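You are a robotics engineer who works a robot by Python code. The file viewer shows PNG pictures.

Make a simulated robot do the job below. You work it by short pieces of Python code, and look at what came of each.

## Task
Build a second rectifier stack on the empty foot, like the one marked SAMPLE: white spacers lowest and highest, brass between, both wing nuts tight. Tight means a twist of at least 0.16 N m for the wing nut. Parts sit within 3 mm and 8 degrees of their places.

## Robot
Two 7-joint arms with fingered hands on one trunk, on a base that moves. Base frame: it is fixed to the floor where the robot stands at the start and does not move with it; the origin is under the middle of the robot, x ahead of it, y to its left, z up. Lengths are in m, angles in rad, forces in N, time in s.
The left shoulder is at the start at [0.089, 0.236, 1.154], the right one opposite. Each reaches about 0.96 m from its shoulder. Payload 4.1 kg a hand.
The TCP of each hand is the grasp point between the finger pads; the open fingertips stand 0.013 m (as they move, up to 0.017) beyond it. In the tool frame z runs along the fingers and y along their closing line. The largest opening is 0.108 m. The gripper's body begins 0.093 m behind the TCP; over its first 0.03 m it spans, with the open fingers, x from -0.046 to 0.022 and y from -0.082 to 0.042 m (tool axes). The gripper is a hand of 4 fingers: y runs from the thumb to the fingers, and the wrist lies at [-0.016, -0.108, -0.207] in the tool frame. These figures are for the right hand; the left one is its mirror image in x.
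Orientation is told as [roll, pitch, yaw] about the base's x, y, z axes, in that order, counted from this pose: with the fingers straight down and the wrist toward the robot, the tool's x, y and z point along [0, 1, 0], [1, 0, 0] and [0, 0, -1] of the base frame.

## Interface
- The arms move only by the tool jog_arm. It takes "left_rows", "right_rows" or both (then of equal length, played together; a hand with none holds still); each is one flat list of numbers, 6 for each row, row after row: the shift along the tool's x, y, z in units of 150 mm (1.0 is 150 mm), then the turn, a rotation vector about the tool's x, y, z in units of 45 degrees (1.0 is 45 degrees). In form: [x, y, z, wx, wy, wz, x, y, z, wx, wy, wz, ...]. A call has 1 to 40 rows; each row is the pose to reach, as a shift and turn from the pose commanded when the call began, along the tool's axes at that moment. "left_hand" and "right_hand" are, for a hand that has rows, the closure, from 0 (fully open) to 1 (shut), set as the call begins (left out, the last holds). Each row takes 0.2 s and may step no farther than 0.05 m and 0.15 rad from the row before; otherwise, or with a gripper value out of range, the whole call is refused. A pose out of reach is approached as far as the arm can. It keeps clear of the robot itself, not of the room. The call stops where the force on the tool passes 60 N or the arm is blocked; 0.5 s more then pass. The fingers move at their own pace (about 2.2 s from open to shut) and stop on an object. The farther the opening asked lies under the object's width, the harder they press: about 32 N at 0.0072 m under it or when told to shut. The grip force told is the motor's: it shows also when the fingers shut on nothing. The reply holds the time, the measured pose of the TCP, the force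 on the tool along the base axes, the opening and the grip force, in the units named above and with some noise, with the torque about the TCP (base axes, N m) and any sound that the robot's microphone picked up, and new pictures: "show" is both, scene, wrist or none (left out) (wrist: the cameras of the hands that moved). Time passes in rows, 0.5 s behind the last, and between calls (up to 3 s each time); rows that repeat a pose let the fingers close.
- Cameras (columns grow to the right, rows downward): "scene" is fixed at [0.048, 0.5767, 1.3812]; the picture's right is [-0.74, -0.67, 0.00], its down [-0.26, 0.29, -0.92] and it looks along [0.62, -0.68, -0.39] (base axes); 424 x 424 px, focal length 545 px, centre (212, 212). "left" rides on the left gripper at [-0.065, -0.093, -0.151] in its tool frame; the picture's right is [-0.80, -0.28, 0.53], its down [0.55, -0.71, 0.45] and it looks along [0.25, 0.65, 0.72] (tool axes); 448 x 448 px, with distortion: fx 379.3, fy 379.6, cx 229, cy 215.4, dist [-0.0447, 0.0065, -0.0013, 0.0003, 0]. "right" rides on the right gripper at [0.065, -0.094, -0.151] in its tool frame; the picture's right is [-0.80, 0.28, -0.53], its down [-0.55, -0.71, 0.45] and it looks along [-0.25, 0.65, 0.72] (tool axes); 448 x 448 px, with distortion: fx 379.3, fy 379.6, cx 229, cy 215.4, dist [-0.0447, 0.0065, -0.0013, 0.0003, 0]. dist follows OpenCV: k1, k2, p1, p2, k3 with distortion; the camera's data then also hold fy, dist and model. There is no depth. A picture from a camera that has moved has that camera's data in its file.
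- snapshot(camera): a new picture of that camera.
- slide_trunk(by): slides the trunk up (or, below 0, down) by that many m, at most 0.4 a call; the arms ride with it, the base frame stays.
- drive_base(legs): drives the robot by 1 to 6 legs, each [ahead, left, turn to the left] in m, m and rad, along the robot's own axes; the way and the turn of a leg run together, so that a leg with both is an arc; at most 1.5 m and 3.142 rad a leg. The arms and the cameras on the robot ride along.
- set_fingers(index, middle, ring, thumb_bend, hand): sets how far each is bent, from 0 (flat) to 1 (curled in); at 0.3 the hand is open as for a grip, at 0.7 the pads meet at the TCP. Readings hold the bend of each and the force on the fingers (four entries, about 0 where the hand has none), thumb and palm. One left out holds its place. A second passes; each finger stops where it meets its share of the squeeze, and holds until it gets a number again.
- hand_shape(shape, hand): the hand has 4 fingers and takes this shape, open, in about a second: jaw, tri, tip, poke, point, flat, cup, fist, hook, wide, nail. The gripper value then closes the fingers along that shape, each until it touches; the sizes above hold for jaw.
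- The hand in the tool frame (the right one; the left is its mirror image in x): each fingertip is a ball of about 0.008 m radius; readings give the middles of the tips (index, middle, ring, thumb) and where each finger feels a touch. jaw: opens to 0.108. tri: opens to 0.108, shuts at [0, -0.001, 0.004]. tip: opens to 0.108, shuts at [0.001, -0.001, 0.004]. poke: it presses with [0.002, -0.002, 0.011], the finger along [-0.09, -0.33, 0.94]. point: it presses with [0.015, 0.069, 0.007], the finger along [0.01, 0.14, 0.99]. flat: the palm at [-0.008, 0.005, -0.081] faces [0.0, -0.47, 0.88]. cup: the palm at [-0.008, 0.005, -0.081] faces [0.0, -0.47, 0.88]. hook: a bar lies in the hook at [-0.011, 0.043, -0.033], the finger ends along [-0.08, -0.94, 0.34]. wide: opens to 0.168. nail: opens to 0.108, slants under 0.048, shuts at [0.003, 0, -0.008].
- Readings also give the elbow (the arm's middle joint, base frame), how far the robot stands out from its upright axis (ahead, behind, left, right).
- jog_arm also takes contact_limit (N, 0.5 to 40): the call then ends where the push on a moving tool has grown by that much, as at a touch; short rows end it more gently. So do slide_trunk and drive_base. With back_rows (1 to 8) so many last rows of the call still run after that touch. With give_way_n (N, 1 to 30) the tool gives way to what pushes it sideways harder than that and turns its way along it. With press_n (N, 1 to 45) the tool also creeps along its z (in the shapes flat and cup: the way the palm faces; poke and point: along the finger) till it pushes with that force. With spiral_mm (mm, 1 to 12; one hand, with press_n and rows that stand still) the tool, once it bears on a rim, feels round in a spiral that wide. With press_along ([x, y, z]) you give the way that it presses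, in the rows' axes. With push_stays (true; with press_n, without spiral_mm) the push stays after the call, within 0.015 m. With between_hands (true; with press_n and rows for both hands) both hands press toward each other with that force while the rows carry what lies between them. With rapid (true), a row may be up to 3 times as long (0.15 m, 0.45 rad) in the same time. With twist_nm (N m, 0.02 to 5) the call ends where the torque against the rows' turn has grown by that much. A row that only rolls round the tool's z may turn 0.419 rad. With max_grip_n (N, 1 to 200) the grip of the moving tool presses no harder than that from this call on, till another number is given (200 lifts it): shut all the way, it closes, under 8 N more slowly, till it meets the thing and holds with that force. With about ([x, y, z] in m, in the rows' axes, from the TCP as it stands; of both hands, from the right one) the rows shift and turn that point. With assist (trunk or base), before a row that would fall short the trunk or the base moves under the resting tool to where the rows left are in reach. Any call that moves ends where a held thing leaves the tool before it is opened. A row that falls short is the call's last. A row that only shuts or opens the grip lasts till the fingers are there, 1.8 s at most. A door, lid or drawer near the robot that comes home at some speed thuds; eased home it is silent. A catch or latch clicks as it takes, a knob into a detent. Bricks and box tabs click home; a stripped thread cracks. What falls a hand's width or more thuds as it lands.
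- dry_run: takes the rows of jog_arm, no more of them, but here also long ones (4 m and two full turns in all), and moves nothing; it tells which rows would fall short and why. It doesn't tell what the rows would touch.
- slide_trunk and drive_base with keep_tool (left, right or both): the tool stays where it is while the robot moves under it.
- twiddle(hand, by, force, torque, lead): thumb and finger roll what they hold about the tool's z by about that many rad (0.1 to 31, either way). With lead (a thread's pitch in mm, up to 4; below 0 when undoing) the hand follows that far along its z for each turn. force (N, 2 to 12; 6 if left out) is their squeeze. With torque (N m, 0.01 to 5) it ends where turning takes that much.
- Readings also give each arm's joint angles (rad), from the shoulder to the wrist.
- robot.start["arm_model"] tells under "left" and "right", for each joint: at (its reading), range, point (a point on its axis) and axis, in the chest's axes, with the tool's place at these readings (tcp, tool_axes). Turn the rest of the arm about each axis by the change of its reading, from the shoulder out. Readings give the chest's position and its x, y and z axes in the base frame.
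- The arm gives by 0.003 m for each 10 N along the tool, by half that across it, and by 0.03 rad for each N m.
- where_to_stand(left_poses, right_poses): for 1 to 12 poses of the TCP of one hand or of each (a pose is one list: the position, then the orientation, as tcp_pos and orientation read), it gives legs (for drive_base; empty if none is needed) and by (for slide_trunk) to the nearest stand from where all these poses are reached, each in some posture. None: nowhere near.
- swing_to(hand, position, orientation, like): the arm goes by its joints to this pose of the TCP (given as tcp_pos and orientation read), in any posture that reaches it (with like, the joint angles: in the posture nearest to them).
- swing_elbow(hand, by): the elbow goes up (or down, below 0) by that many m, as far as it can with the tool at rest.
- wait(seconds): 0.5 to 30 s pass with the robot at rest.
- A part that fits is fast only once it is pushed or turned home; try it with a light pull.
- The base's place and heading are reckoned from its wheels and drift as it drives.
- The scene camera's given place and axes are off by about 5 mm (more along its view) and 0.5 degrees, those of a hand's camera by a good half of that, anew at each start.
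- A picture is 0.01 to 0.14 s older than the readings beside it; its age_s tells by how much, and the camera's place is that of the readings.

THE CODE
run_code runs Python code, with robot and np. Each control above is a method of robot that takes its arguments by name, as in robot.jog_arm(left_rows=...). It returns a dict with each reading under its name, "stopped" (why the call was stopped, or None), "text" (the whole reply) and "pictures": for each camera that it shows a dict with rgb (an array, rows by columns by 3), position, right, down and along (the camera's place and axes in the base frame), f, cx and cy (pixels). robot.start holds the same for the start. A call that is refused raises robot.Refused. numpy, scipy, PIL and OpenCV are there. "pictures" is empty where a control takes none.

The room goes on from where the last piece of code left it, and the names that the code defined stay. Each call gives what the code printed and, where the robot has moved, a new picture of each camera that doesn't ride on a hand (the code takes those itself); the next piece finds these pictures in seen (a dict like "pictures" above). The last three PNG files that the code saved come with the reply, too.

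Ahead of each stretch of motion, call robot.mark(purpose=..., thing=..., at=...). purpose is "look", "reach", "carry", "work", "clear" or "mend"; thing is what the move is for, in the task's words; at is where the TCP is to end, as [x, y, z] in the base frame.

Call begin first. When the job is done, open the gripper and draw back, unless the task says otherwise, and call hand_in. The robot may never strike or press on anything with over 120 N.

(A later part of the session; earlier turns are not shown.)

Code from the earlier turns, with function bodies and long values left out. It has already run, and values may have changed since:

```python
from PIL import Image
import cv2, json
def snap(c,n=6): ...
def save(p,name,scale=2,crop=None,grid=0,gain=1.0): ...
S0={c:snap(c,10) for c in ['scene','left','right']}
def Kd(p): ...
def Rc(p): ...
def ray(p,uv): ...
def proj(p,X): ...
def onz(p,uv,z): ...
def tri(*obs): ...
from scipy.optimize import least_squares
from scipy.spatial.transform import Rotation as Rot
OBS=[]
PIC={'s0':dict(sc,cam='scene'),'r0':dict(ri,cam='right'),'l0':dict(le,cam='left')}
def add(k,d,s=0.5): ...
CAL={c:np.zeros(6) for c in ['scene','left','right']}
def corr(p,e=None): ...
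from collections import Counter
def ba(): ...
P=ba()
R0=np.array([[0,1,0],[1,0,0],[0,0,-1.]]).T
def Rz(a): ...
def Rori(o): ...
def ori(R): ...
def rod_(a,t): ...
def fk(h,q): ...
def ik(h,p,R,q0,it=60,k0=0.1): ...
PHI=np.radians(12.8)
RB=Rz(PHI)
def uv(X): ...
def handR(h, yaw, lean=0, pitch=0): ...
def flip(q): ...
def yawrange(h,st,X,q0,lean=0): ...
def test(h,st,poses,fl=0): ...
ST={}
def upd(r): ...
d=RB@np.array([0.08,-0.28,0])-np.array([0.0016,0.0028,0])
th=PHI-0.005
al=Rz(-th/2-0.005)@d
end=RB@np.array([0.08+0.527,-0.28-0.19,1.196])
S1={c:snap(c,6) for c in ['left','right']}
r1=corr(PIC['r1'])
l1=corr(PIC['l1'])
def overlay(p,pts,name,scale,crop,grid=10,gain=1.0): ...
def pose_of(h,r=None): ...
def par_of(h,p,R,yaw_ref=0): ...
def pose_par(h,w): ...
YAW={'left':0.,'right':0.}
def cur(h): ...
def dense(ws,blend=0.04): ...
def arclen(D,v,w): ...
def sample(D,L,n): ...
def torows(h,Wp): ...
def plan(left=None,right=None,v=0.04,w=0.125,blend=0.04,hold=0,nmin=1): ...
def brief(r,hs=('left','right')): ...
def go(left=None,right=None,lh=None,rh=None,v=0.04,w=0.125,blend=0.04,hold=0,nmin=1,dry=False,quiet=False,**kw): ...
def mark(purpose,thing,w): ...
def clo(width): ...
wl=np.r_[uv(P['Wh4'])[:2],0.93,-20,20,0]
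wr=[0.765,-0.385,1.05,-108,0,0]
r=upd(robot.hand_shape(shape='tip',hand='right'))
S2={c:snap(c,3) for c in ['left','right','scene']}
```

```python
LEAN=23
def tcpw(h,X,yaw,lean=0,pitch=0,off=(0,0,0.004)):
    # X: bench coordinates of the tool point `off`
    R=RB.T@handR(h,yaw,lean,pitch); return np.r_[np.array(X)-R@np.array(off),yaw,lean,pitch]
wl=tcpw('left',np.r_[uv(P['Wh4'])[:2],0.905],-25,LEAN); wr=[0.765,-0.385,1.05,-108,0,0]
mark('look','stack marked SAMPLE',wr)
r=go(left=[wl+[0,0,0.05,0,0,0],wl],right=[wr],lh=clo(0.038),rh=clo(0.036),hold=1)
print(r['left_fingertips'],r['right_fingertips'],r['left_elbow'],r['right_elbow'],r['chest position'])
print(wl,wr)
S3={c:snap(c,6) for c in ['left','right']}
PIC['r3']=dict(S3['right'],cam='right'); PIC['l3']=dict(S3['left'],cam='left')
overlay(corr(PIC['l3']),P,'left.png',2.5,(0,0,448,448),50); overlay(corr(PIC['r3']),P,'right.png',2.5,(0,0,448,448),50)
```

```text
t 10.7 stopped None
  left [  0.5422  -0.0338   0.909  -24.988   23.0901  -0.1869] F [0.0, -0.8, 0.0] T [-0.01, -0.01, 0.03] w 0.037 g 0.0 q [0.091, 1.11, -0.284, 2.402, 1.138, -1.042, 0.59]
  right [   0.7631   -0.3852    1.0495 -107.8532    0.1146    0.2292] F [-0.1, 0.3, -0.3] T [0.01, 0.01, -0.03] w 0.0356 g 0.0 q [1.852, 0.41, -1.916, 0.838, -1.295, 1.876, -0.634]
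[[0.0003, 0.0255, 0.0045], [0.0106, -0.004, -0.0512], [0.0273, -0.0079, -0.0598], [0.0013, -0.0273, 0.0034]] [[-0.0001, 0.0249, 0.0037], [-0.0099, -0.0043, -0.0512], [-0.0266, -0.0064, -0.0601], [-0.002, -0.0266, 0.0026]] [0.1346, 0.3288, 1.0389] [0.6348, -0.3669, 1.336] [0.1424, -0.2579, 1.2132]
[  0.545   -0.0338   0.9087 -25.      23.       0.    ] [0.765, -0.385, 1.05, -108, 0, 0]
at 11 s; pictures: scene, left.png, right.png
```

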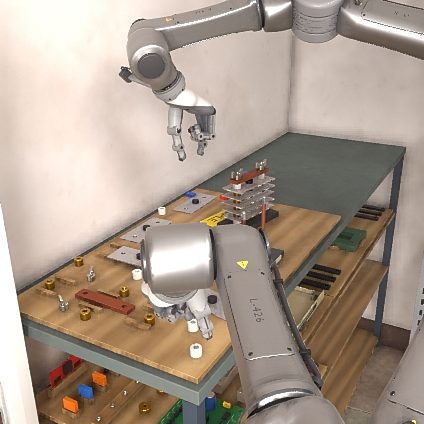

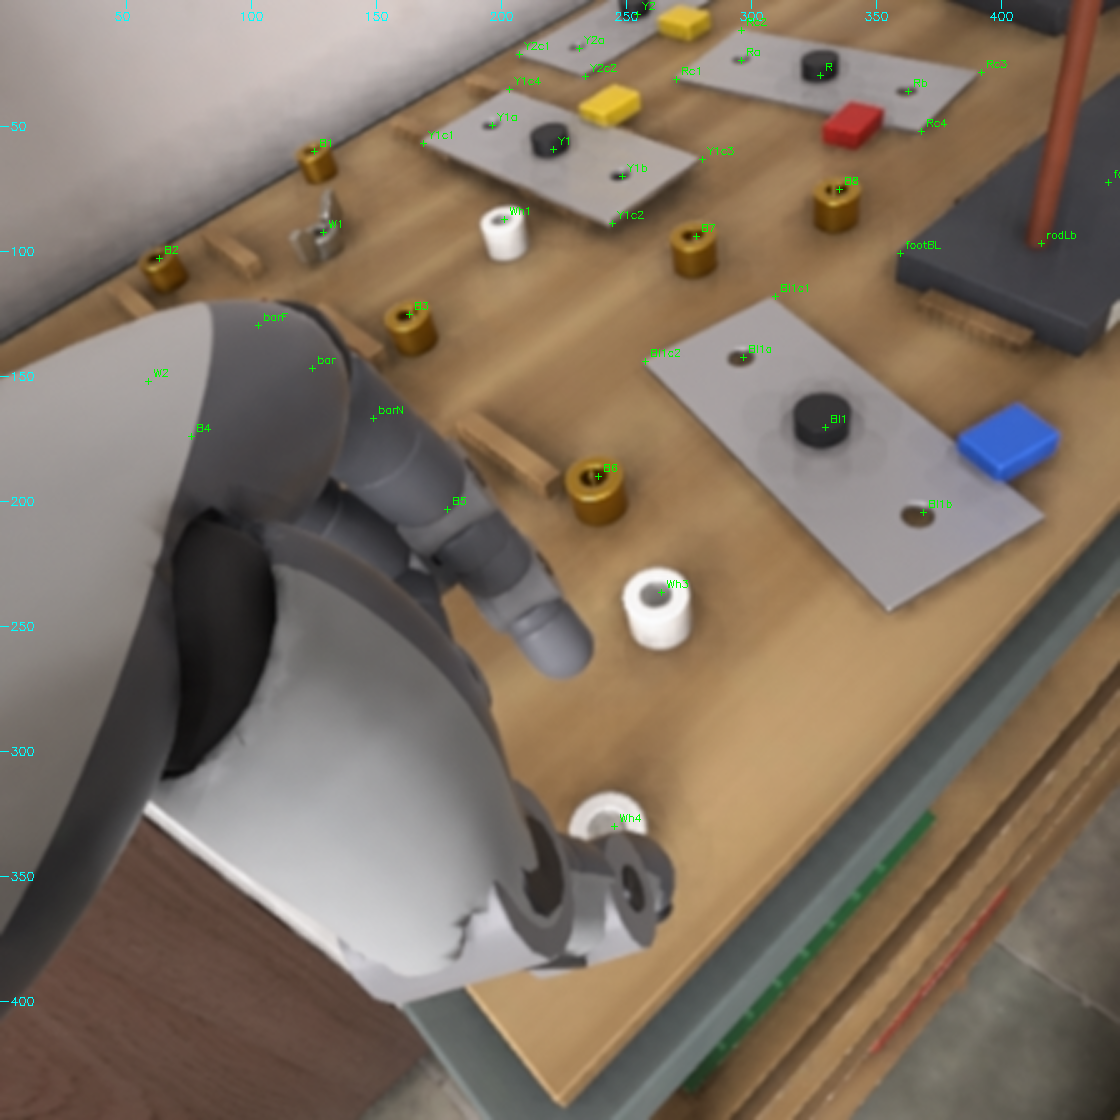

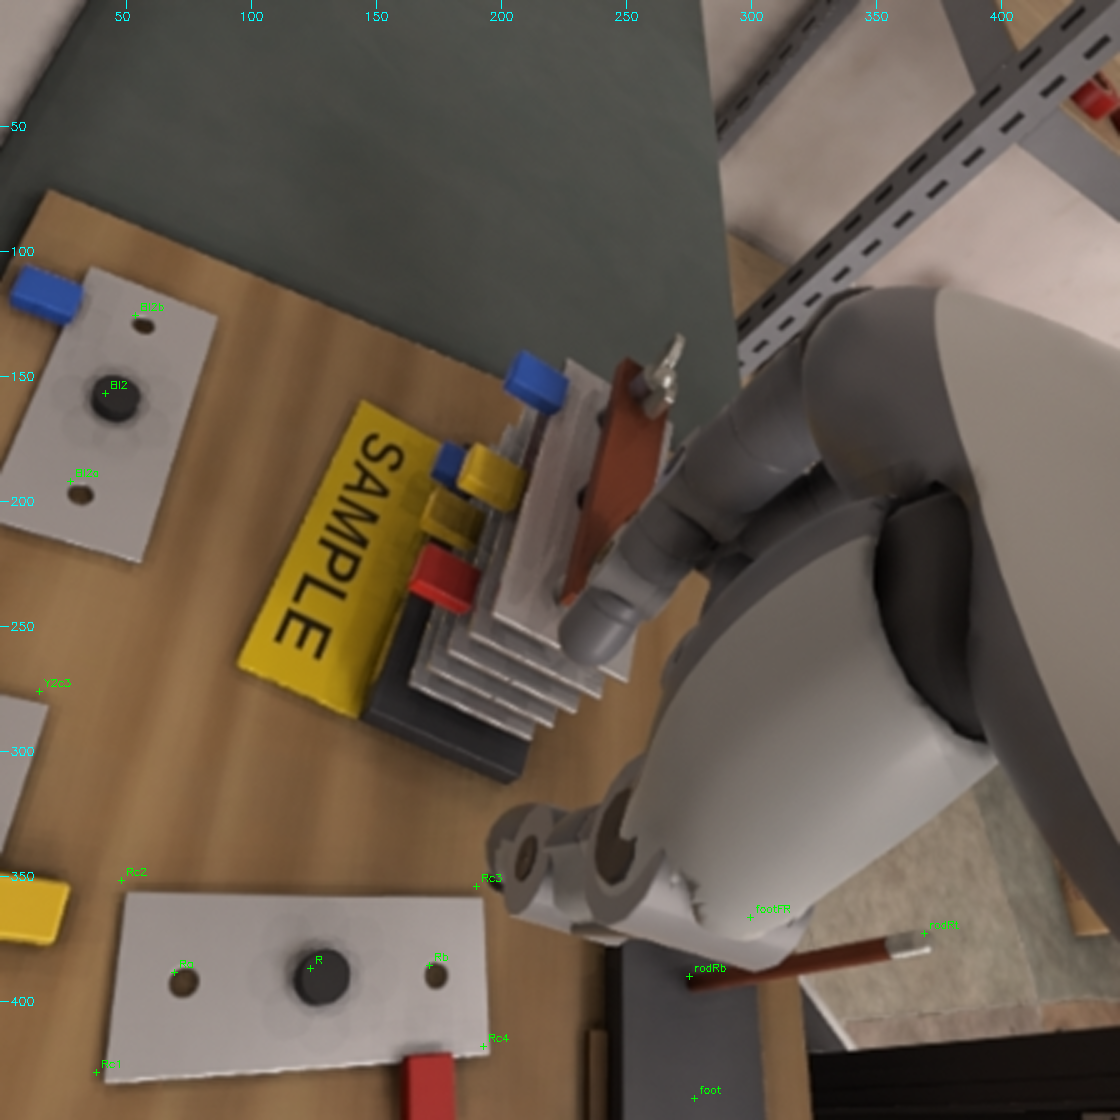

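```python
save(PIC['r3'],'a.png',7,(130,125,285,320),10,1.4)
save(PIC['l3'],'b.png',4,(150,0,448,260),10,1.1)
save(PIC['r3'],'c.png',3.5,(0,90,400,448),10,1.2)
```

```text
at 11 s; pictures: a.png, b.png, c.png
```

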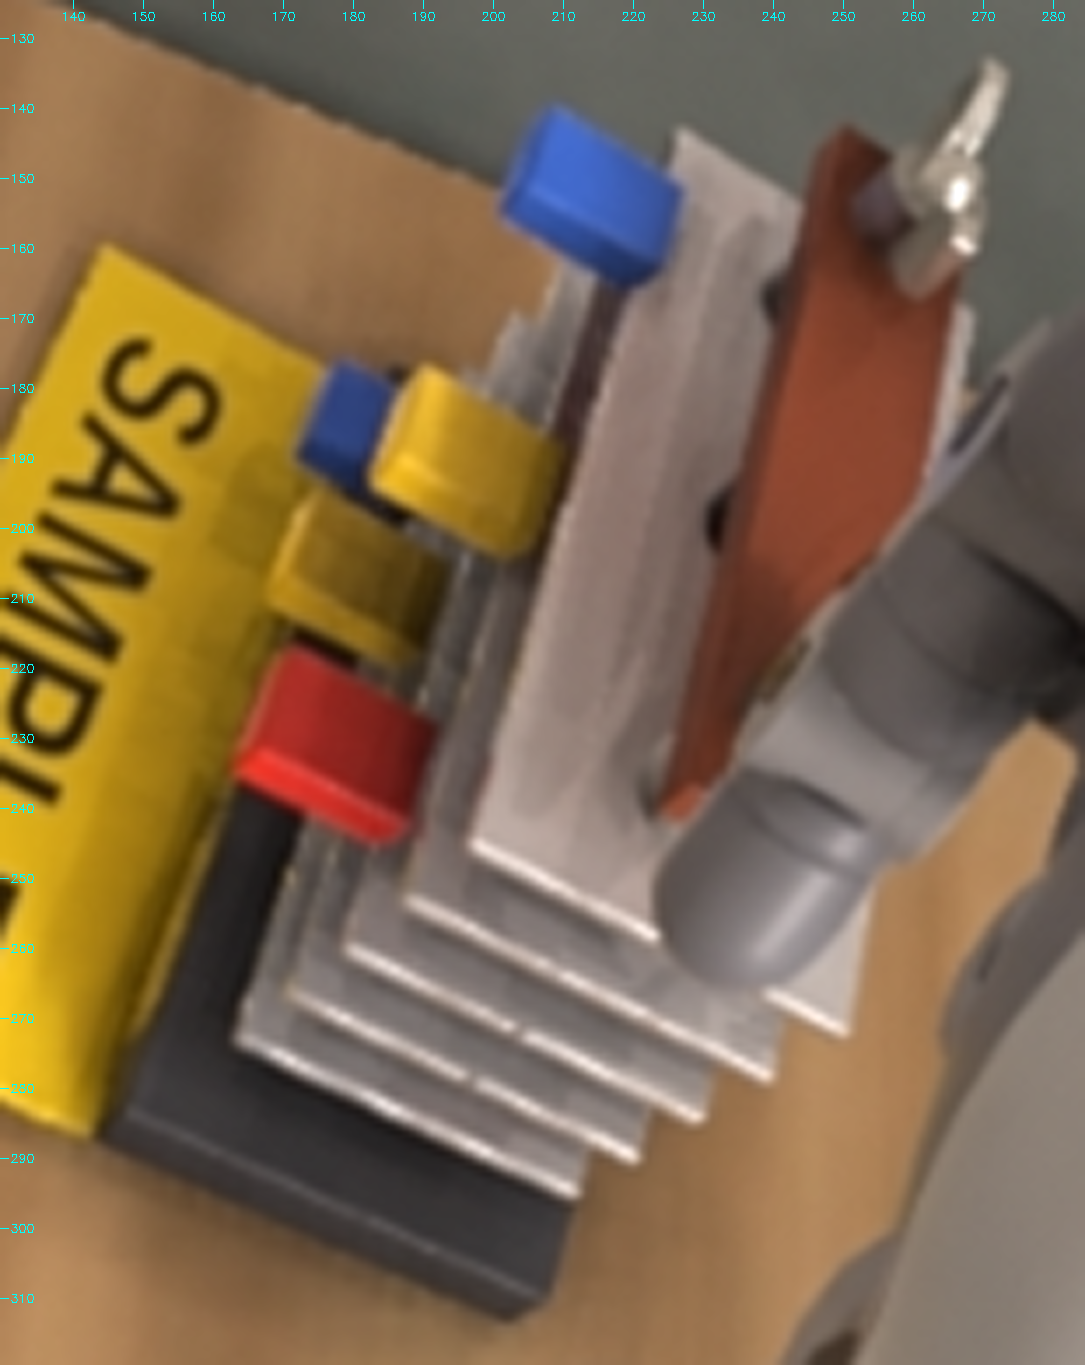

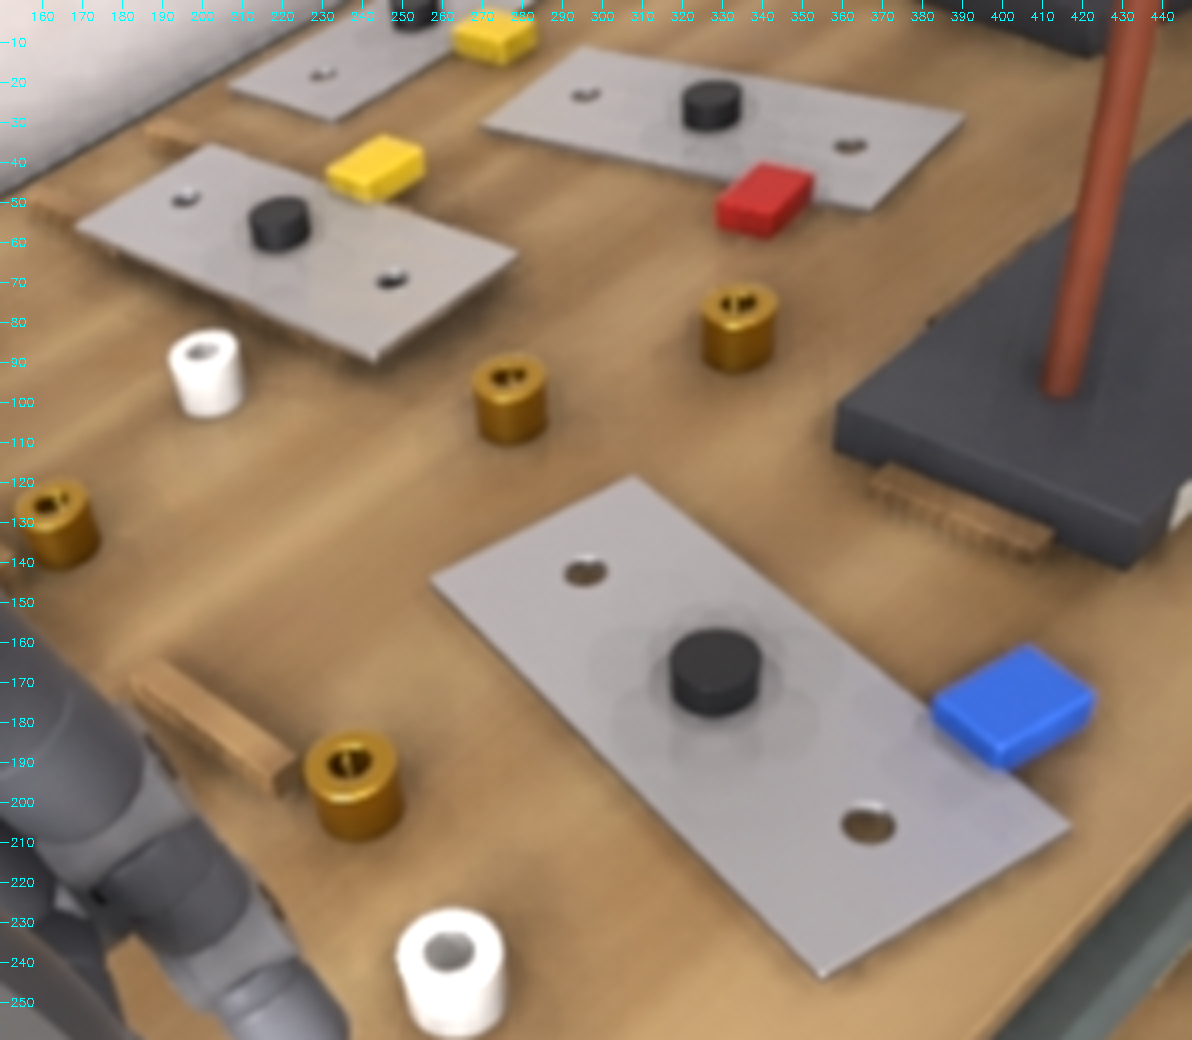

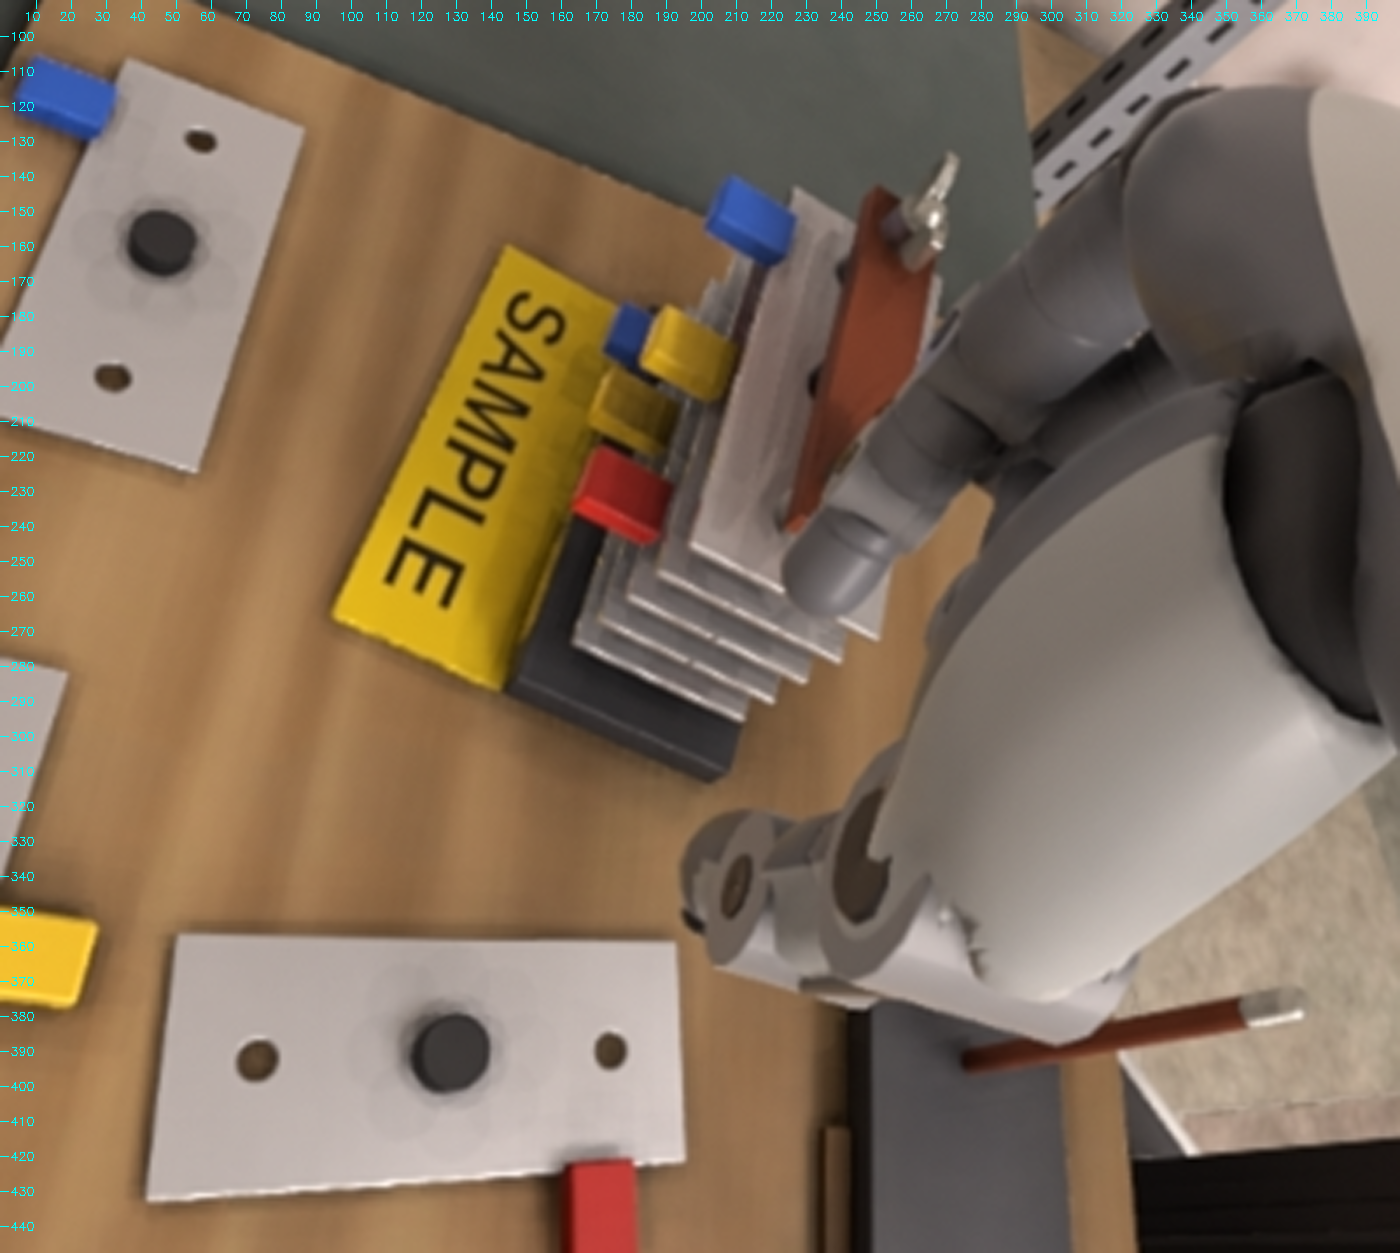

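```python
from scipy.ndimage import map_coordinates, gaussian_filter
save(PIC['r3'],'a.png',14,(130,215,200,295),10,1.5)
def pj(p,X):
    Y=(np.atleast_2d(X)-p['position'])@np.array([p['right'],p['down'],p['along']]).T
    x=Y[:,0]/Y[:,2]; y=Y[:,1]/Y[:,2]; d=p.get('dist')
    if d is not None:
        r2=x*x+y*y; k=1+d[0]*r2+d[1]*r2*r2+d[4]*r2**3
        x,y=x*k+2*d[2]*x*y+d[3]*(r2+2*x*x), y*k+d[2]*(r2+2*y*y)+2*d[3]*x*y
    return np.c_[p['f']*x+p['cx'],p.get('fy',p['f'])*y+p['cy']]
def circ(c,r,a0=0,a1=2*np.pi,n=24,R=np.eye(3)):
    t=np.linspace(a0,a1,n,endpoint=False)+(a1-a0)/n/2
    return c+(r*np.c_[np.cos(t),np.sin(t),0*t])@R.T, np.c_[-np.sin(t),np.cos(t),0*t]@R.T
def seg(a,b,n=8,m=0.1):
    t=np.linspace(m,1-m,n)[:,None]; d=(b-a)/np.linalg.norm(b-a); return a+(b-a)*t,np.tile(d,(n,1))
def cyl(C,top,r,h,rh=None,R=np.eye(3),bottom=True,sides=True,near=False):
    d=R.T@(C-top); a=np.arctan2(d[1],d[0]); b=np.arccos(min(1,r/max(np.hypot(d[0],d[1]),1e-6))); z=R[:,2]; o=[]
    o.append(circ(top,r,a+b,a+2*np.pi-b,20,R))
    if near: o.append(circ(top,r,a-b,a+b,14,R))
    if bottom: o.append(circ(top-h*z,r,a-b,a+b,16,R))
    if sides:
        for s in(-1,1):
            e=R@np.array([np.cos(a+s*b),np.sin(a+s*b),0])*r; o.append(seg(top+e,top+e-h*z,6))
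    if rh: o.append(circ(top,rh,n=20,R=R))
    return o
def cat(o): return np.vstack([a for a,b in o]),np.vstack([b for a,b in o])
def edgefit(p,model,x0,ws=(5,3,2,1.5),sig=None,mask=None,minG=3):
    im=np.sqrt(np.asarray(p['rgb'],float)+8)*16; x=np.array(x0,float)
    for w in ws:
        X,T=cat(model(x)); u=pj(p,X); t=pj(p,X+1e-4*T)-u; t/=np.linalg.norm(t,axis=1)[:,None]+1e-12; n=np.c_[-t[:,1],t[:,0]]
        s=np.arange(-w-1,w+1.01,0.25); U=u[:,None,:]+s[None,:,None]*n[:,None,:]
        prof=np.stack([np.mean([map_coordinates(im[:,:,c],[U[...,1]+k*t[:,None,1],U[...,0]+k*t[:,None,0]],order=1,mode='nearest') for k in(-.7,0,.7)],0) for c in range(3)],-1)
        g=np.linalg.norm(prof[:,6:]-prof[:,:-6],axis=2)/1.5; s2=s[3:-3]
        k=np.argmax(g*np.exp(-0.5*(s2/(1.3*w))**2),1); i=np.arange(len(k)); G=g[i,k]
        wt=np.maximum(g-0.7*G[:,None],0)*(np.abs(s2[None]-s2[k][:,None])<1.3); off=(wt*s2).sum(1)/(wt.sum(1)+1e-9)
        ok=(G>minG)&(k>0)&(k<g.shape[1]-1)&(u>2).all(1)&(u<im.shape[0]-3).all(1)
        if mask is not None: ok&=mask(u,X)
        W=np.sqrt(np.minimum(G/15,1))*ok; tgt=u+off[:,None]*n
        def f(y):
            r=((pj(p,cat(model(y))[0])-tgt)*n).sum(1)*W
            return np.r_[r,(y-x0)/sig*0.3] if sig is not None else r
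        sol=least_squares(f,x,loss='soft_l1' if w>2.5 else 'cauchy',f_scale=0.4,x_scale=1e-3,max_nfev=20); x=sol.x
    res=((pj(p,cat(model(x))[0])-tgt)*n).sum(1)[ok]
    return x,dict(u=pj(p,cat(model(x))[0]),tgt=tgt[ok],med=float(np.median(np.abs(res))) if ok.any() else 9,n=int(ok.sum()),N=len(ok))
def show(p,infos,name,scale=7,pad=14,gain=1.15,crop=None,pts=None):
    if crop is None:
        U=np.vstack([i['u'] for i in infos]); N=p['rgb'].shape[0]
        crop=(max(0,int(U[:,0].min()-pad)),max(0,int(U[:,1].min()-pad)),min(N,int(U[:,0].max()+pad)),min(N,int(U[:,1].max()+pad)))
    scale=min(scale,1100/max(crop[2]-crop[0],crop[3]-crop[1]))
    save(p,name,scale,crop,10 if scale>3 else 20,gain); im=np.array(Image.open(name))
    for i in infos:
        for u in i['u']: cv2.circle(im,(int((u[0]-crop[0]+.5)*scale),int((u[1]-crop[1]+.5)*scale)),1,i.get('col',(0,255,0)),-1)
    for n,X in (pts or {}).items():
        u=pj(p,X)[0]; c=(int((u[0]-crop[0]+.5)*scale),int((u[1]-crop[1]+.5)*scale)); cv2.drawMarker(im,c,(255,0,255),cv2.MARKER_CROSS,9,1); cv2.putText(im,n,(c[0]+5,c[1]-5),0,0.4,(255,0,255),1)
    Image.fromarray(im).save(name)
add('l3',dict(Y2a=(230,18.25),Y2c1=(206.25,21.5),Y2c2=(232.75,29.75),Ra=(295.75,23.25),Rb=(362,36),Rc1=(269.5,30.75),Rc2=(295.25,10.75),Rc3=(391.25,28.75),Rc4=(367.25,52),
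 Y1a=(196,49),Y1b=(247.5,69.25),Y1c1=(168.25,55.75),Y1c2=(243,89),Y1c3=(279.5,62.75),Y1c4=(202.25,35.25),Wh1=(200.25,87.25),B7=(276.5,93.5),B8=(334.25,75.25),B3=(162.75,125.5),B6=(237,190.5),Wh3=(261.75,237.25),
 Bl1a=(296,142.25),Bl1b=(366.5,205.5),Bl1c1=(308,118),Bl1c2=(256.75,144),rodLb=(414.75,97),footBL=(358.5,101.5),B1=(124.5,60.5),B2=(63,103.5)))
add('r3',dict(Bl2b=(56.9,129.8),Bl2a=(31.8,197.5),Y2c3=(18.9,281.5),Ra=(72.9,392.4),Rb=(173.8,389.5),Rc2=(50.1,356.4),Rc3=(192.9,358.6),Rc4=(195.5,421.5),Rc1=(41.2,432.9)))
add('r3',dict(rodRb=(276.1,392.9),rodRt=(369.8,376.1)),1.5)
a=lambda X,Y:(X/4-.5,Y/4+60-.5)
add('r1',dict(Y1a=a(59,302),Y1c1=a(26,223),Y1c4=a(167,314),Y2a=a(334,395),Y2b=a(534,527),Y2c1=a(326,321),Y2c2=a(243,408),Y2c3=a(550,606),Y2c4=a(606,513),Wh2=a(682,548),Ra=a(271,605),Rb=a(147,824),Rc1=a(220,525),Rc2=a(368,598),Rc3=a(204,918),Rc4=a(22,847),Bl2a=a(737,696),Bl2b=a(913,809)))
a=lambda X,Y:(X/5+270-.5,Y/5+120-.5)
add('l1',dict(B1=a(688,245),B2=a(410,474),W1=a(712,485),W2=a(416,773),barF=a(598,696),barN=a(816,1006),B4=a(506,947)))
PSIG={'r1':3,'l1':3}
ODO=np.zeros(3); PE={}
def pic(k,cal=None,odo=None,pe=None):
    p=PIC[k]; e=(cal or CAL)[p['cam']].copy(); pe=PE.get(k) if pe is None else pe
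    if pe is not None: e=e+pe
    q=corr(p,e)
    if k in('s0','r0','l0') or p['cam']=='scene':
        o=ODO if odo is None else odo; R=Rz(o[2]); c=np.array([.7,-.1,0])
        q['position']=R@(q['position']-c)+c+np.r_[o[:2],0]
        for kk in('right','down','along'): q[kk]=R@q[kk]
    return q
TOOLOBS=[]
def ba2(verbose=True):
    global ODO
    cnt=Counter(o[1] for o in OBS); names=[n for n in cnt if cnt[n]>1]; ix={n:i for i,n in enumerate(names)}
    X0=np.array([P[n] if n in P else tri(*[(pic(k),u) for k,m,u,s in OBS if m==n])[0] for n in names])
    cams=['scene','left','right']; sig={'scene':[.005,.005,.008,.009,.009,.009],'left':[.003,.003,.004,.005,.005,.005],'right':[.003,.003,.004,.005,.005,.005]}
    keys=[k for k in PIC if any(o[0]==k and o[1] in ix for o in OBS)]; nk=len(keys)
    G={k:[o for o in OBS if o[0]==k and o[1] in ix] for k in keys}
    G={k:(np.array([ix[o[1]] for o in g]),np.array([o[2] for o in g]),np.array([o[3] for o in g])[:,None]) for k,g in G.items()}
    flat=[ix[n] for n in names if n[:2] in('Y2','Ra','Rb','Rc','Bl')]; sp=[ix[n] for n in names if (n[0]=='B' and n[1].isdigit()) or n[:2]=='Wh']
    def f(x):
        E={c:x[6*i:6*i+6] for i,c in enumerate(cams)}; o=x[18:21]; pe=x[21:21+6*nk].reshape(-1,6); X=x[21+6*nk:].reshape(-1,3); r=[]
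        for j,k in enumerate(keys):
            I,U,S=G[k]; r.append(((pj(pic(k,E,o,pe[j]),X[I])-U)/S).ravel()); r.append(pe[j]/(np.array([.0003]*3+[.0008]*3)*PSIG.get(k,1)))
        for c in cams: r.append(E[c]/sig[c])
        for p,X_,u,s in TOOLOBS: r.append((pj(corr(p,E[p['cam']]),X_)[0]-u)/s)
        r.append(o/[.005,.005,.01]); r.append((X[flat,2]-X[flat,2].mean())/0.0003); r.append((X[sp,2]-X[sp,2].mean())/0.0003)
        return np.concatenate(r)
    x0=np.concatenate([CAL[c] for c in cams]+[ODO]+[PE.get(k,np.zeros(6)) for k in keys]+[X0.ravel()])
    s=least_squares(f,x0,x_scale=0.01,max_nfev=12)
    for i,c in enumerate(cams): CAL[c]=s.x[6*i:6*i+6]
    ODO=s.x[18:21]
    for j,k in enumerate(keys): PE[k]=s.x[21+6*j:27+6*j]
    P.update(dict(zip(names,s.x[21+6*nk:].reshape(-1,3))))
    C=np.sqrt(np.diag(np.linalg.inv(s.jac.T@s.jac)))
    print('rms',np.sqrt(np.mean(s.fun**2)),'odo',ODO)
    for i,c in enumerate(cams): print(c,CAL[c],'+-',C[6*i:6*i+6])
    if verbose:
        for k in keys: print(k,PE[k])
    print('plate z',s.x[21+6*nk:].reshape(-1,3)[flat,2].mean(),'spacer z',s.x[21+6*nk:].reshape(-1,3)[sp,2].mean())
ba2()
for n in ['Wh1','Wh2','Wh3','B6','B7','rodLt','rodLb','rodRt','rodRb','W1','barF','Y1a','Y1b']: print(n,uv(P[n]))
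print(np.linalg.norm(P['Ra']-P['Rb']))
```

```text
rms 0.35357897192139554 odo [-0.0004  0.0005  0.0005]
scene [-0.0012  0.0018  0.0034 -0.0038  0.011  -0.0052] +- [0.0028 0.0026 0.0033 0.0019 0.0026 0.0023]
left [ 0.0006 -0.0018  0.0001  0.0015  0.0028  0.0004] +- [0.0015 0.002  0.0017 0.0021 0.0024 0.002 ]
right [-0.0009  0.0005 -0.0028  0.0037  0.0048  0.0001] +- [0.0015 0.0014 0.0018 0.002  0.0025 0.0021]
s0 [-0.      0.      0.     -0.      0.0001 -0.    ]
r0 [-0.      0.0001  0.      0.0004  0.0001  0.0001]
l0 [-0.0001 -0.      0.     -0.      0.0002  0.0001]
r1 [-0.0001 -0.0004  0.0002 -0.0015  0.0007 -0.001 ]
l1 [ 0.0005 -0.0001  0.     -0.0004 -0.0021 -0.0004]
r3 [ 0.     -0.     -0.0001 -0.0001 -0.     -0.    ]
l3 [ 0.      0.     -0.      0.0001  0.0001 -0.    ]
plate z 0.8510231174536087 spacer z 0.8623825346858028
Wh1 [ 0.7674 -0.1814  0.8624]
Wh2 [ 0.9054 -0.4665  0.8624]
Wh3 [ 0.5827 -0.088   0.8624]
B6 [ 0.6284 -0.1067  0.8624]
B7 [ 0.6915 -0.2169  0.8624]
rodLt [ 0.5882 -0.2816  0.9849]
rodLb [ 0.5871 -0.2804  0.8622]
rodRt [ 0.5879 -0.3713  0.9839]
rodRb [ 0.5885 -0.3712  0.8615]
W1 [ 0.8404 -0.1317  0.8581]
barF [ 0.8074 -0.0782  0.8566]
Y1a [ 0.8423 -0.234   0.8597]
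Y1b [ 0.7529 -0.2358  0.8592]
0.08981372387340407
at 11 s; pictures: a.png
```

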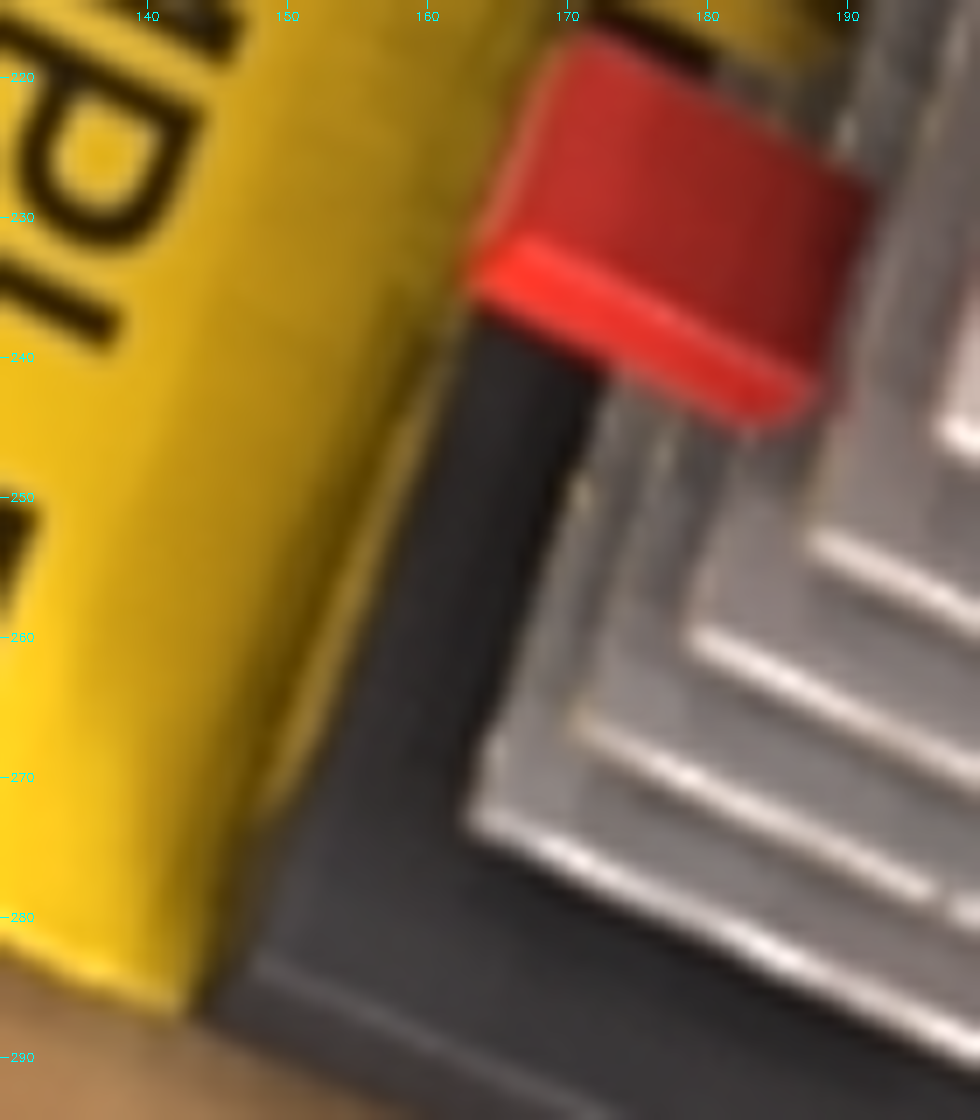

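```python
l3=pic('l3'); r3=pic('r3'); infos=[]
for n in ['Wh3','B6','B7','B8','Wh1','B3']:
    x,inf=edgefit(l3,lambda x:cyl(l3['position'],np.r_[x[:2],P[n][2]],x[2],x[3],x[4]),np.r_[P[n][:2],.009,.014,.0043],ws=(3,2,1.5)); infos.append(inf); print(n,(x[:2]-P[n][:2])*1000,x[2:]*1000,inf['med'],inf['n'])
def plate(C,c,yaw,L=.065,Wd=.028,rh=.0043,rb=.008,hb=.007,R=None,btn=True):
    R=Rz(yaw) if R is None else R; k=[c+R@np.array([a*Wd,b*L,0]) for a,b in((1,1),(1,-1),(-1,-1),(-1,1))]
    o=[seg(k[i],k[(i+1)%4],14 if i%2==0 else 8) for i in range(4)]+[circ(c+R@np.array([0,s*.045,0]),rh,n=16,R=R) for s in(-1,1)]
    if btn: o+=cyl(C,c+R[:,2]*hb,rb,hb,R=R)
    return o
def pinit(n):
    d=P[n+'a']-P[n+'b']; return (P[n+'a']+P[n+'b'])/2,np.arctan2(d[1],d[0])-np.pi/2
for p,n in [(l3,'Bl1'),(r3,'R'),(r3,'Bl2')]:
    c,y=pinit(n)
    x,inf=edgefit(p,lambda x:plate(p['position'],np.r_[x[:2],c[2]],x[2],*x[3:]),np.r_[c[:2],y,.065,.028,.0043,.008,.007],ws=(3,2,1.5)); print(n,(x[:2]-c[:2])*1000,np.degrees(x[2]),x[3:]*1000,inf['med'])
    if p is l3: infos.append(inf)
show(l3,infos,'a.png')
# fingertips
def toolcam(h):
    s=1 if h=='right' else -1
    p=dict(PIC['r3' if h=='right' else 'l3']); t,R=pose_of(h)
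    for k in('right','down','along'): p[k]=R.T@p[k]
    p['position']=R.T@(p['position']-t); return p
def ball(C,c,r,dirv,half=1.45):
    z=(C-c)/np.linalg.norm(C-c); x=dirv-z*(dirv@z); x/=np.linalg.norm(x); R=np.c_[x,np.cross(z,x),z]; return [circ(c,r,-half,half,30,R)]
TC={h:toolcam(h) for h in('left','right')}
for h,nm in(('left','b.png'),('right','c.png')):
    p=corr(TC[h]); print(h,TC[h]['position'],TC[h]['right'],TC[h]['down'],TC[h]['along'])
    c=np.array(ST[h+'_fingertips'][0]); dv=np.array([0,-.5,.85])
    x,inf=edgefit(p,lambda x:ball(p['position'],c+x[0]*p['right']+x[1]*p['down'],x[2],dv),[0,0,.0075],ws=(5,3,2,1.5)); print(h,x*1000,inf['med'])
    show(p,[inf],nm,10,25,pts={'tip':c})
```

```text
Wh3 [-0.0635  0.0205] [ 9.0032 13.7228  4.2537] 0.10087210645526558 68
B6 [0.1195 0.0207] [ 8.5754 13.61    3.8837] 0.15162824212787185 68
B7 [0.1606 0.0093] [ 8.4038 14.0128  3.5987] 0.1210212277861529 61
B8 [-0.2101  0.1749] [ 8.4874 13.9586  3.897 ] 0.1524230110259997 62
Wh1 [ 0.8824 -0.2406] [ 8.9441 14.1515  4.4331] 0.12834707687915559 65
B3 [0.2252 0.3627] [ 8.468  13.6979  3.5041] 0.1829486531878815 63
Bl1 [-0.306   0.1875] -90.95490281851178 [66.2317 27.9534  4.3461  8.5468  8.039 ] 0.10262801282226368
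R [-0.269  -0.0366] -69.87205811701331 [65.7257 28.0514  4.4308  8.6289  8.2647] 0.11714195874268053
Bl2 [-0.0082 -0.0408] 12.942046191533016 [65.8164 27.8295  4.2196  8.5359  8.4381] 0.11636084346980222
left [-0.0658 -0.0934 -0.1497] [-0.7967 -0.2842  0.5334] [ 0.5507 -0.705   0.4471] [0.249  0.6499 0.718 ]
left [1.3754 0.0954 7.0911] 0.04688515039031088
right [ 0.0657 -0.0929 -0.1504] [-0.7982  0.2839 -0.5313] [-0.5485 -0.7073  0.4461] [-0.249   0.6475  0.7202]
right [-2.3139  0.3318  7.0895] 0.14702107259846403
at 11 s; pictures: a.png, b.png, c.png
```

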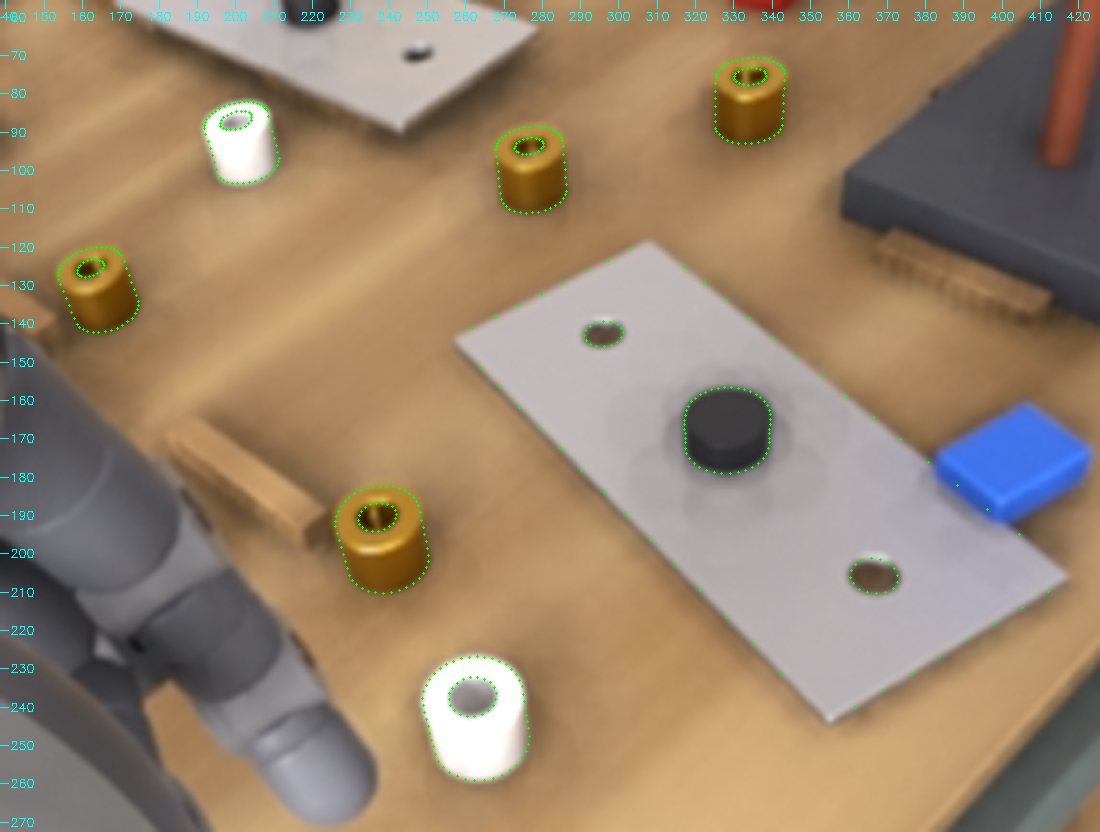

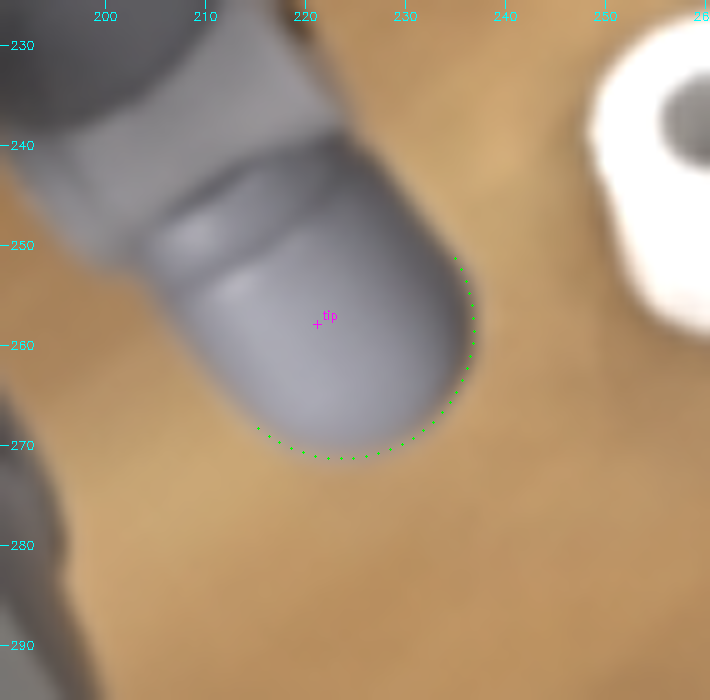

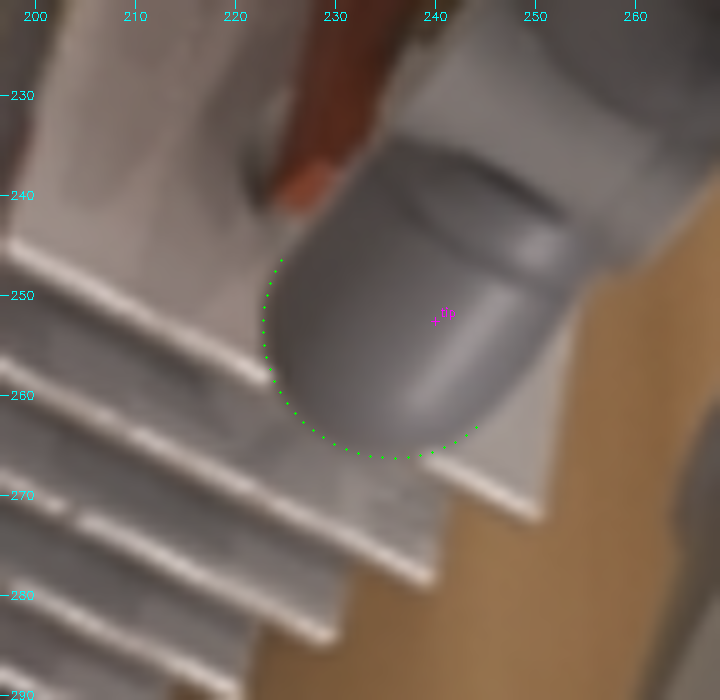

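```python
rs=[robot.snapshot(camera='left') for _ in range(12)]
print(rs[0].keys()); print(rs[0]['text'][:300])
print(np.array([r['pictures']['left']['position'] for r in rs]).std(0), np.array([r['pictures']['left']['along'] for r in rs]).std(0))
if 'left_tcp_pos' in rs[0]:
    A=np.array([r['left_tcp_pos'] for r in rs]); print(A.mean(0),A.std(0),ST['left_tcp_pos'])
    print(np.array([r['left_orientation'] for r in rs]).std(0)); print(np.array([r['left_force'] for r in rs]).std(0)); print([r['time'] for r in rs]); print(np.array([r['left_fingertips'][0] for r in rs]).std(0))
for k,r in (('start',robot.start),):
    for h,p in (('left',S0['left']),('right',S0['right'])):
        t,R=pose_of(h,r); print(h,R.T@(p['position']-t),R.T@p['right'],R.T@p['along'])
```

```text
dict_keys(['stopped', 'text', 'taken', 'pictures'])
taken
[0. 0. 0.] [0. 0. 0.]
left [-0.0652 -0.0955 -0.1493] [-0.7972 -0.2841  0.5326] [0.248  0.6503 0.7181]
right [ 0.0645 -0.0927 -0.1509] [-0.7978  0.282  -0.5331] [-0.249   0.6512  0.7168]
at 11 s; pictures: none, as the robot has not moved
```

```python
TCS={'left':[],'right':[]}
def addtc(h,p,r):
    t=np.array(r[h+'_tcp_pos'],float); R=Rori(r[h+'_orientation']); TCS[h].append((R.T@(p['position']-t),Rc(p)@R))
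for h in('left','right'):
    addtc(h,S0[h],robot.start); addtc(h,S3[h],ST)
NOM={'left':np.array([-.065,-.093,-.151]),'right':np.array([.065,-.094,-.151])}
def Ttc(h):
    t=np.mean([a for a,b in TCS[h]],0); t=np.clip(t,NOM[h]-.0005,NOM[h]+.0005); n=len(TCS[h]); t=(t*n+NOM[h]*5)/(n+5)
    U,_,Vt=np.linalg.svd(np.mean([b for a,b in TCS[h]],0)); return t,U@Vt
def tool_from(h,p):
    t,Rct=Ttc(h); R=Rc(p).T@Rct; return np.array(p['position'])-R@t,R
POSE={}
def refresh(r=None,hs=('left','right')):
    for h in hs:
        p=robot.snapshot(camera=h)['pictures'][h]
        if r is not None: addtc(h,p,r)
        POSE[h]=tool_from(h,p)
def upd(r):
    ST.update({k:v for k,v in r.items() if k not in('pictures','text')}); refresh(r); return r
def pose_of(h,r=None): return POSE[h]
refresh()
print(cur('left'),cur('right'))
NP=[10]
def look(h,n=5):
    k=h[0]+str(NP[0]); NP[0]+=1; PIC[k]=dict(snap(h,n),cam=h); p=pic(k); p['key']=k; p['tool']=tool_from(h,PIC[k]); return p
RS,HS,RH=.0087,.014,.0042; ZS=0.8624
def fit_spacer(p,n,mask=None,ws=(6,4,2,1.5)):
    x,inf=edgefit(p,lambda x:cyl(p['position'],np.r_[x[:2],ZS],RS,HS,RH),P[n][:2],ws=ws,mask=mask)
    print(n,'moved',(x-P[n][:2])*1000,'med',round(inf['med'],2),inf['n'],'/',inf['N']); return np.r_[x,ZS],inf
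P['Wh4']=onz(pic('s0'),(195.6,346.4),ZS); P['B5']=onz(pic('s0'),(149.1,315.6),ZS)
X,inf=fit_spacer(l3,'Wh4',mask=lambda u,X:u[:,1]<330,ws=(3,2,1.5)); show(l3,[inf],'a.png',10,20); print(uv(X))
```

```text
[  0.5415  -0.0345   0.9082 -24.9798  23.0562  -0.2015] [   0.7636   -0.386     1.0488 -107.8743    0.1297    0.0874]
Wh4 moved [-0.027  0.281] med 0.18 30 / 68
[ 0.5437 -0.0334  0.8624]
at 11 s; pictures: a.png
```

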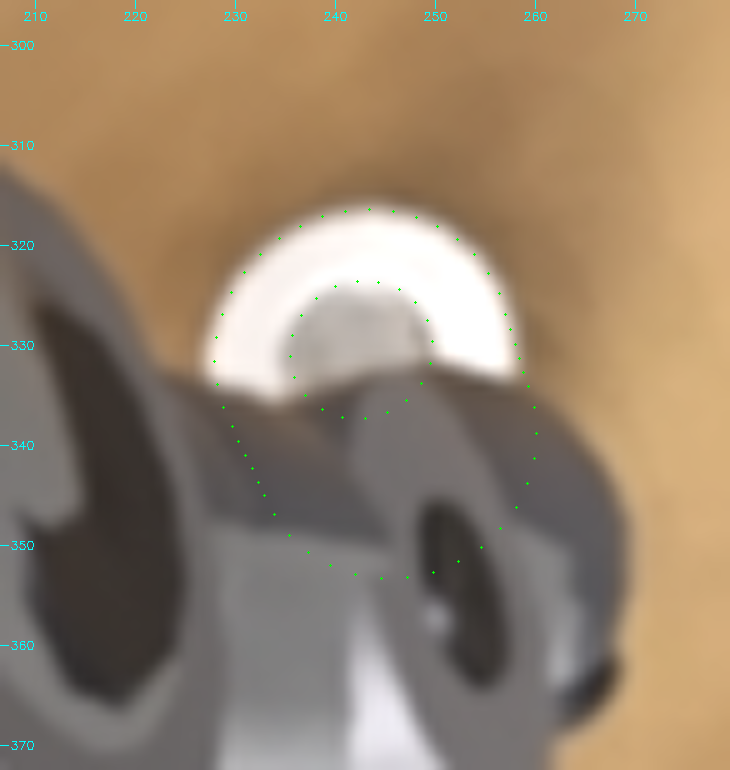

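```python
P['Wh4']=X
OFF={'left':np.array([0.0,-0.0008,0.004]),'right':np.array([0.0,-0.0008,0.0035])}
ZG=0.8582
w=tcpw('left',np.r_[uv(P['Wh4'])[:2],ZG],-25,LEAN,0,OFF['left'])
mark('reach','white spacer',w)
r=go(left=[w],v=0.016,hold=1); print(w)
p=look('left'); X,inf=fit_spacer(p,'Wh4',mask=lambda u,X:u[:,1]<310,ws=(4,2,1.5))
t,R=p['tool']; print('in tool',R.T@(X-[0,0,ZS-ZG]-t),r['left_fingertips'],r['left_finger forces'])
show(p,[inf],'a.png',6,50)
```

```text
t 12.2 stopped None
  left [  0.5456  -0.0328   0.8647 -24.9555  23.08    -0.1909] F [-0.9, 0.5, 6.9] T [0.06, 0.19, 0.02] w 0.0375 g 0.1 q [0.065, 1.052, -0.351, 2.323, 1.075, -0.995, 0.517]
[  0.5451  -0.0323   0.8619 -25.      23.       0.    ]
Wh4 moved [ 0.6646 -0.2968] med 0.44 50 / 68
in tool [ 0.0012 -0.0007  0.0066] [[0.0003, 0.0255, 0.0045], [0.0106, -0.004, -0.0512], [0.0273, -0.0079, -0.0598], [0.0013, -0.0273, 0.0034]] [0.0, 0.1, 0.1, 0.0, 6.7, 0.0]
at 12 s; pictures: scene, a.png
```

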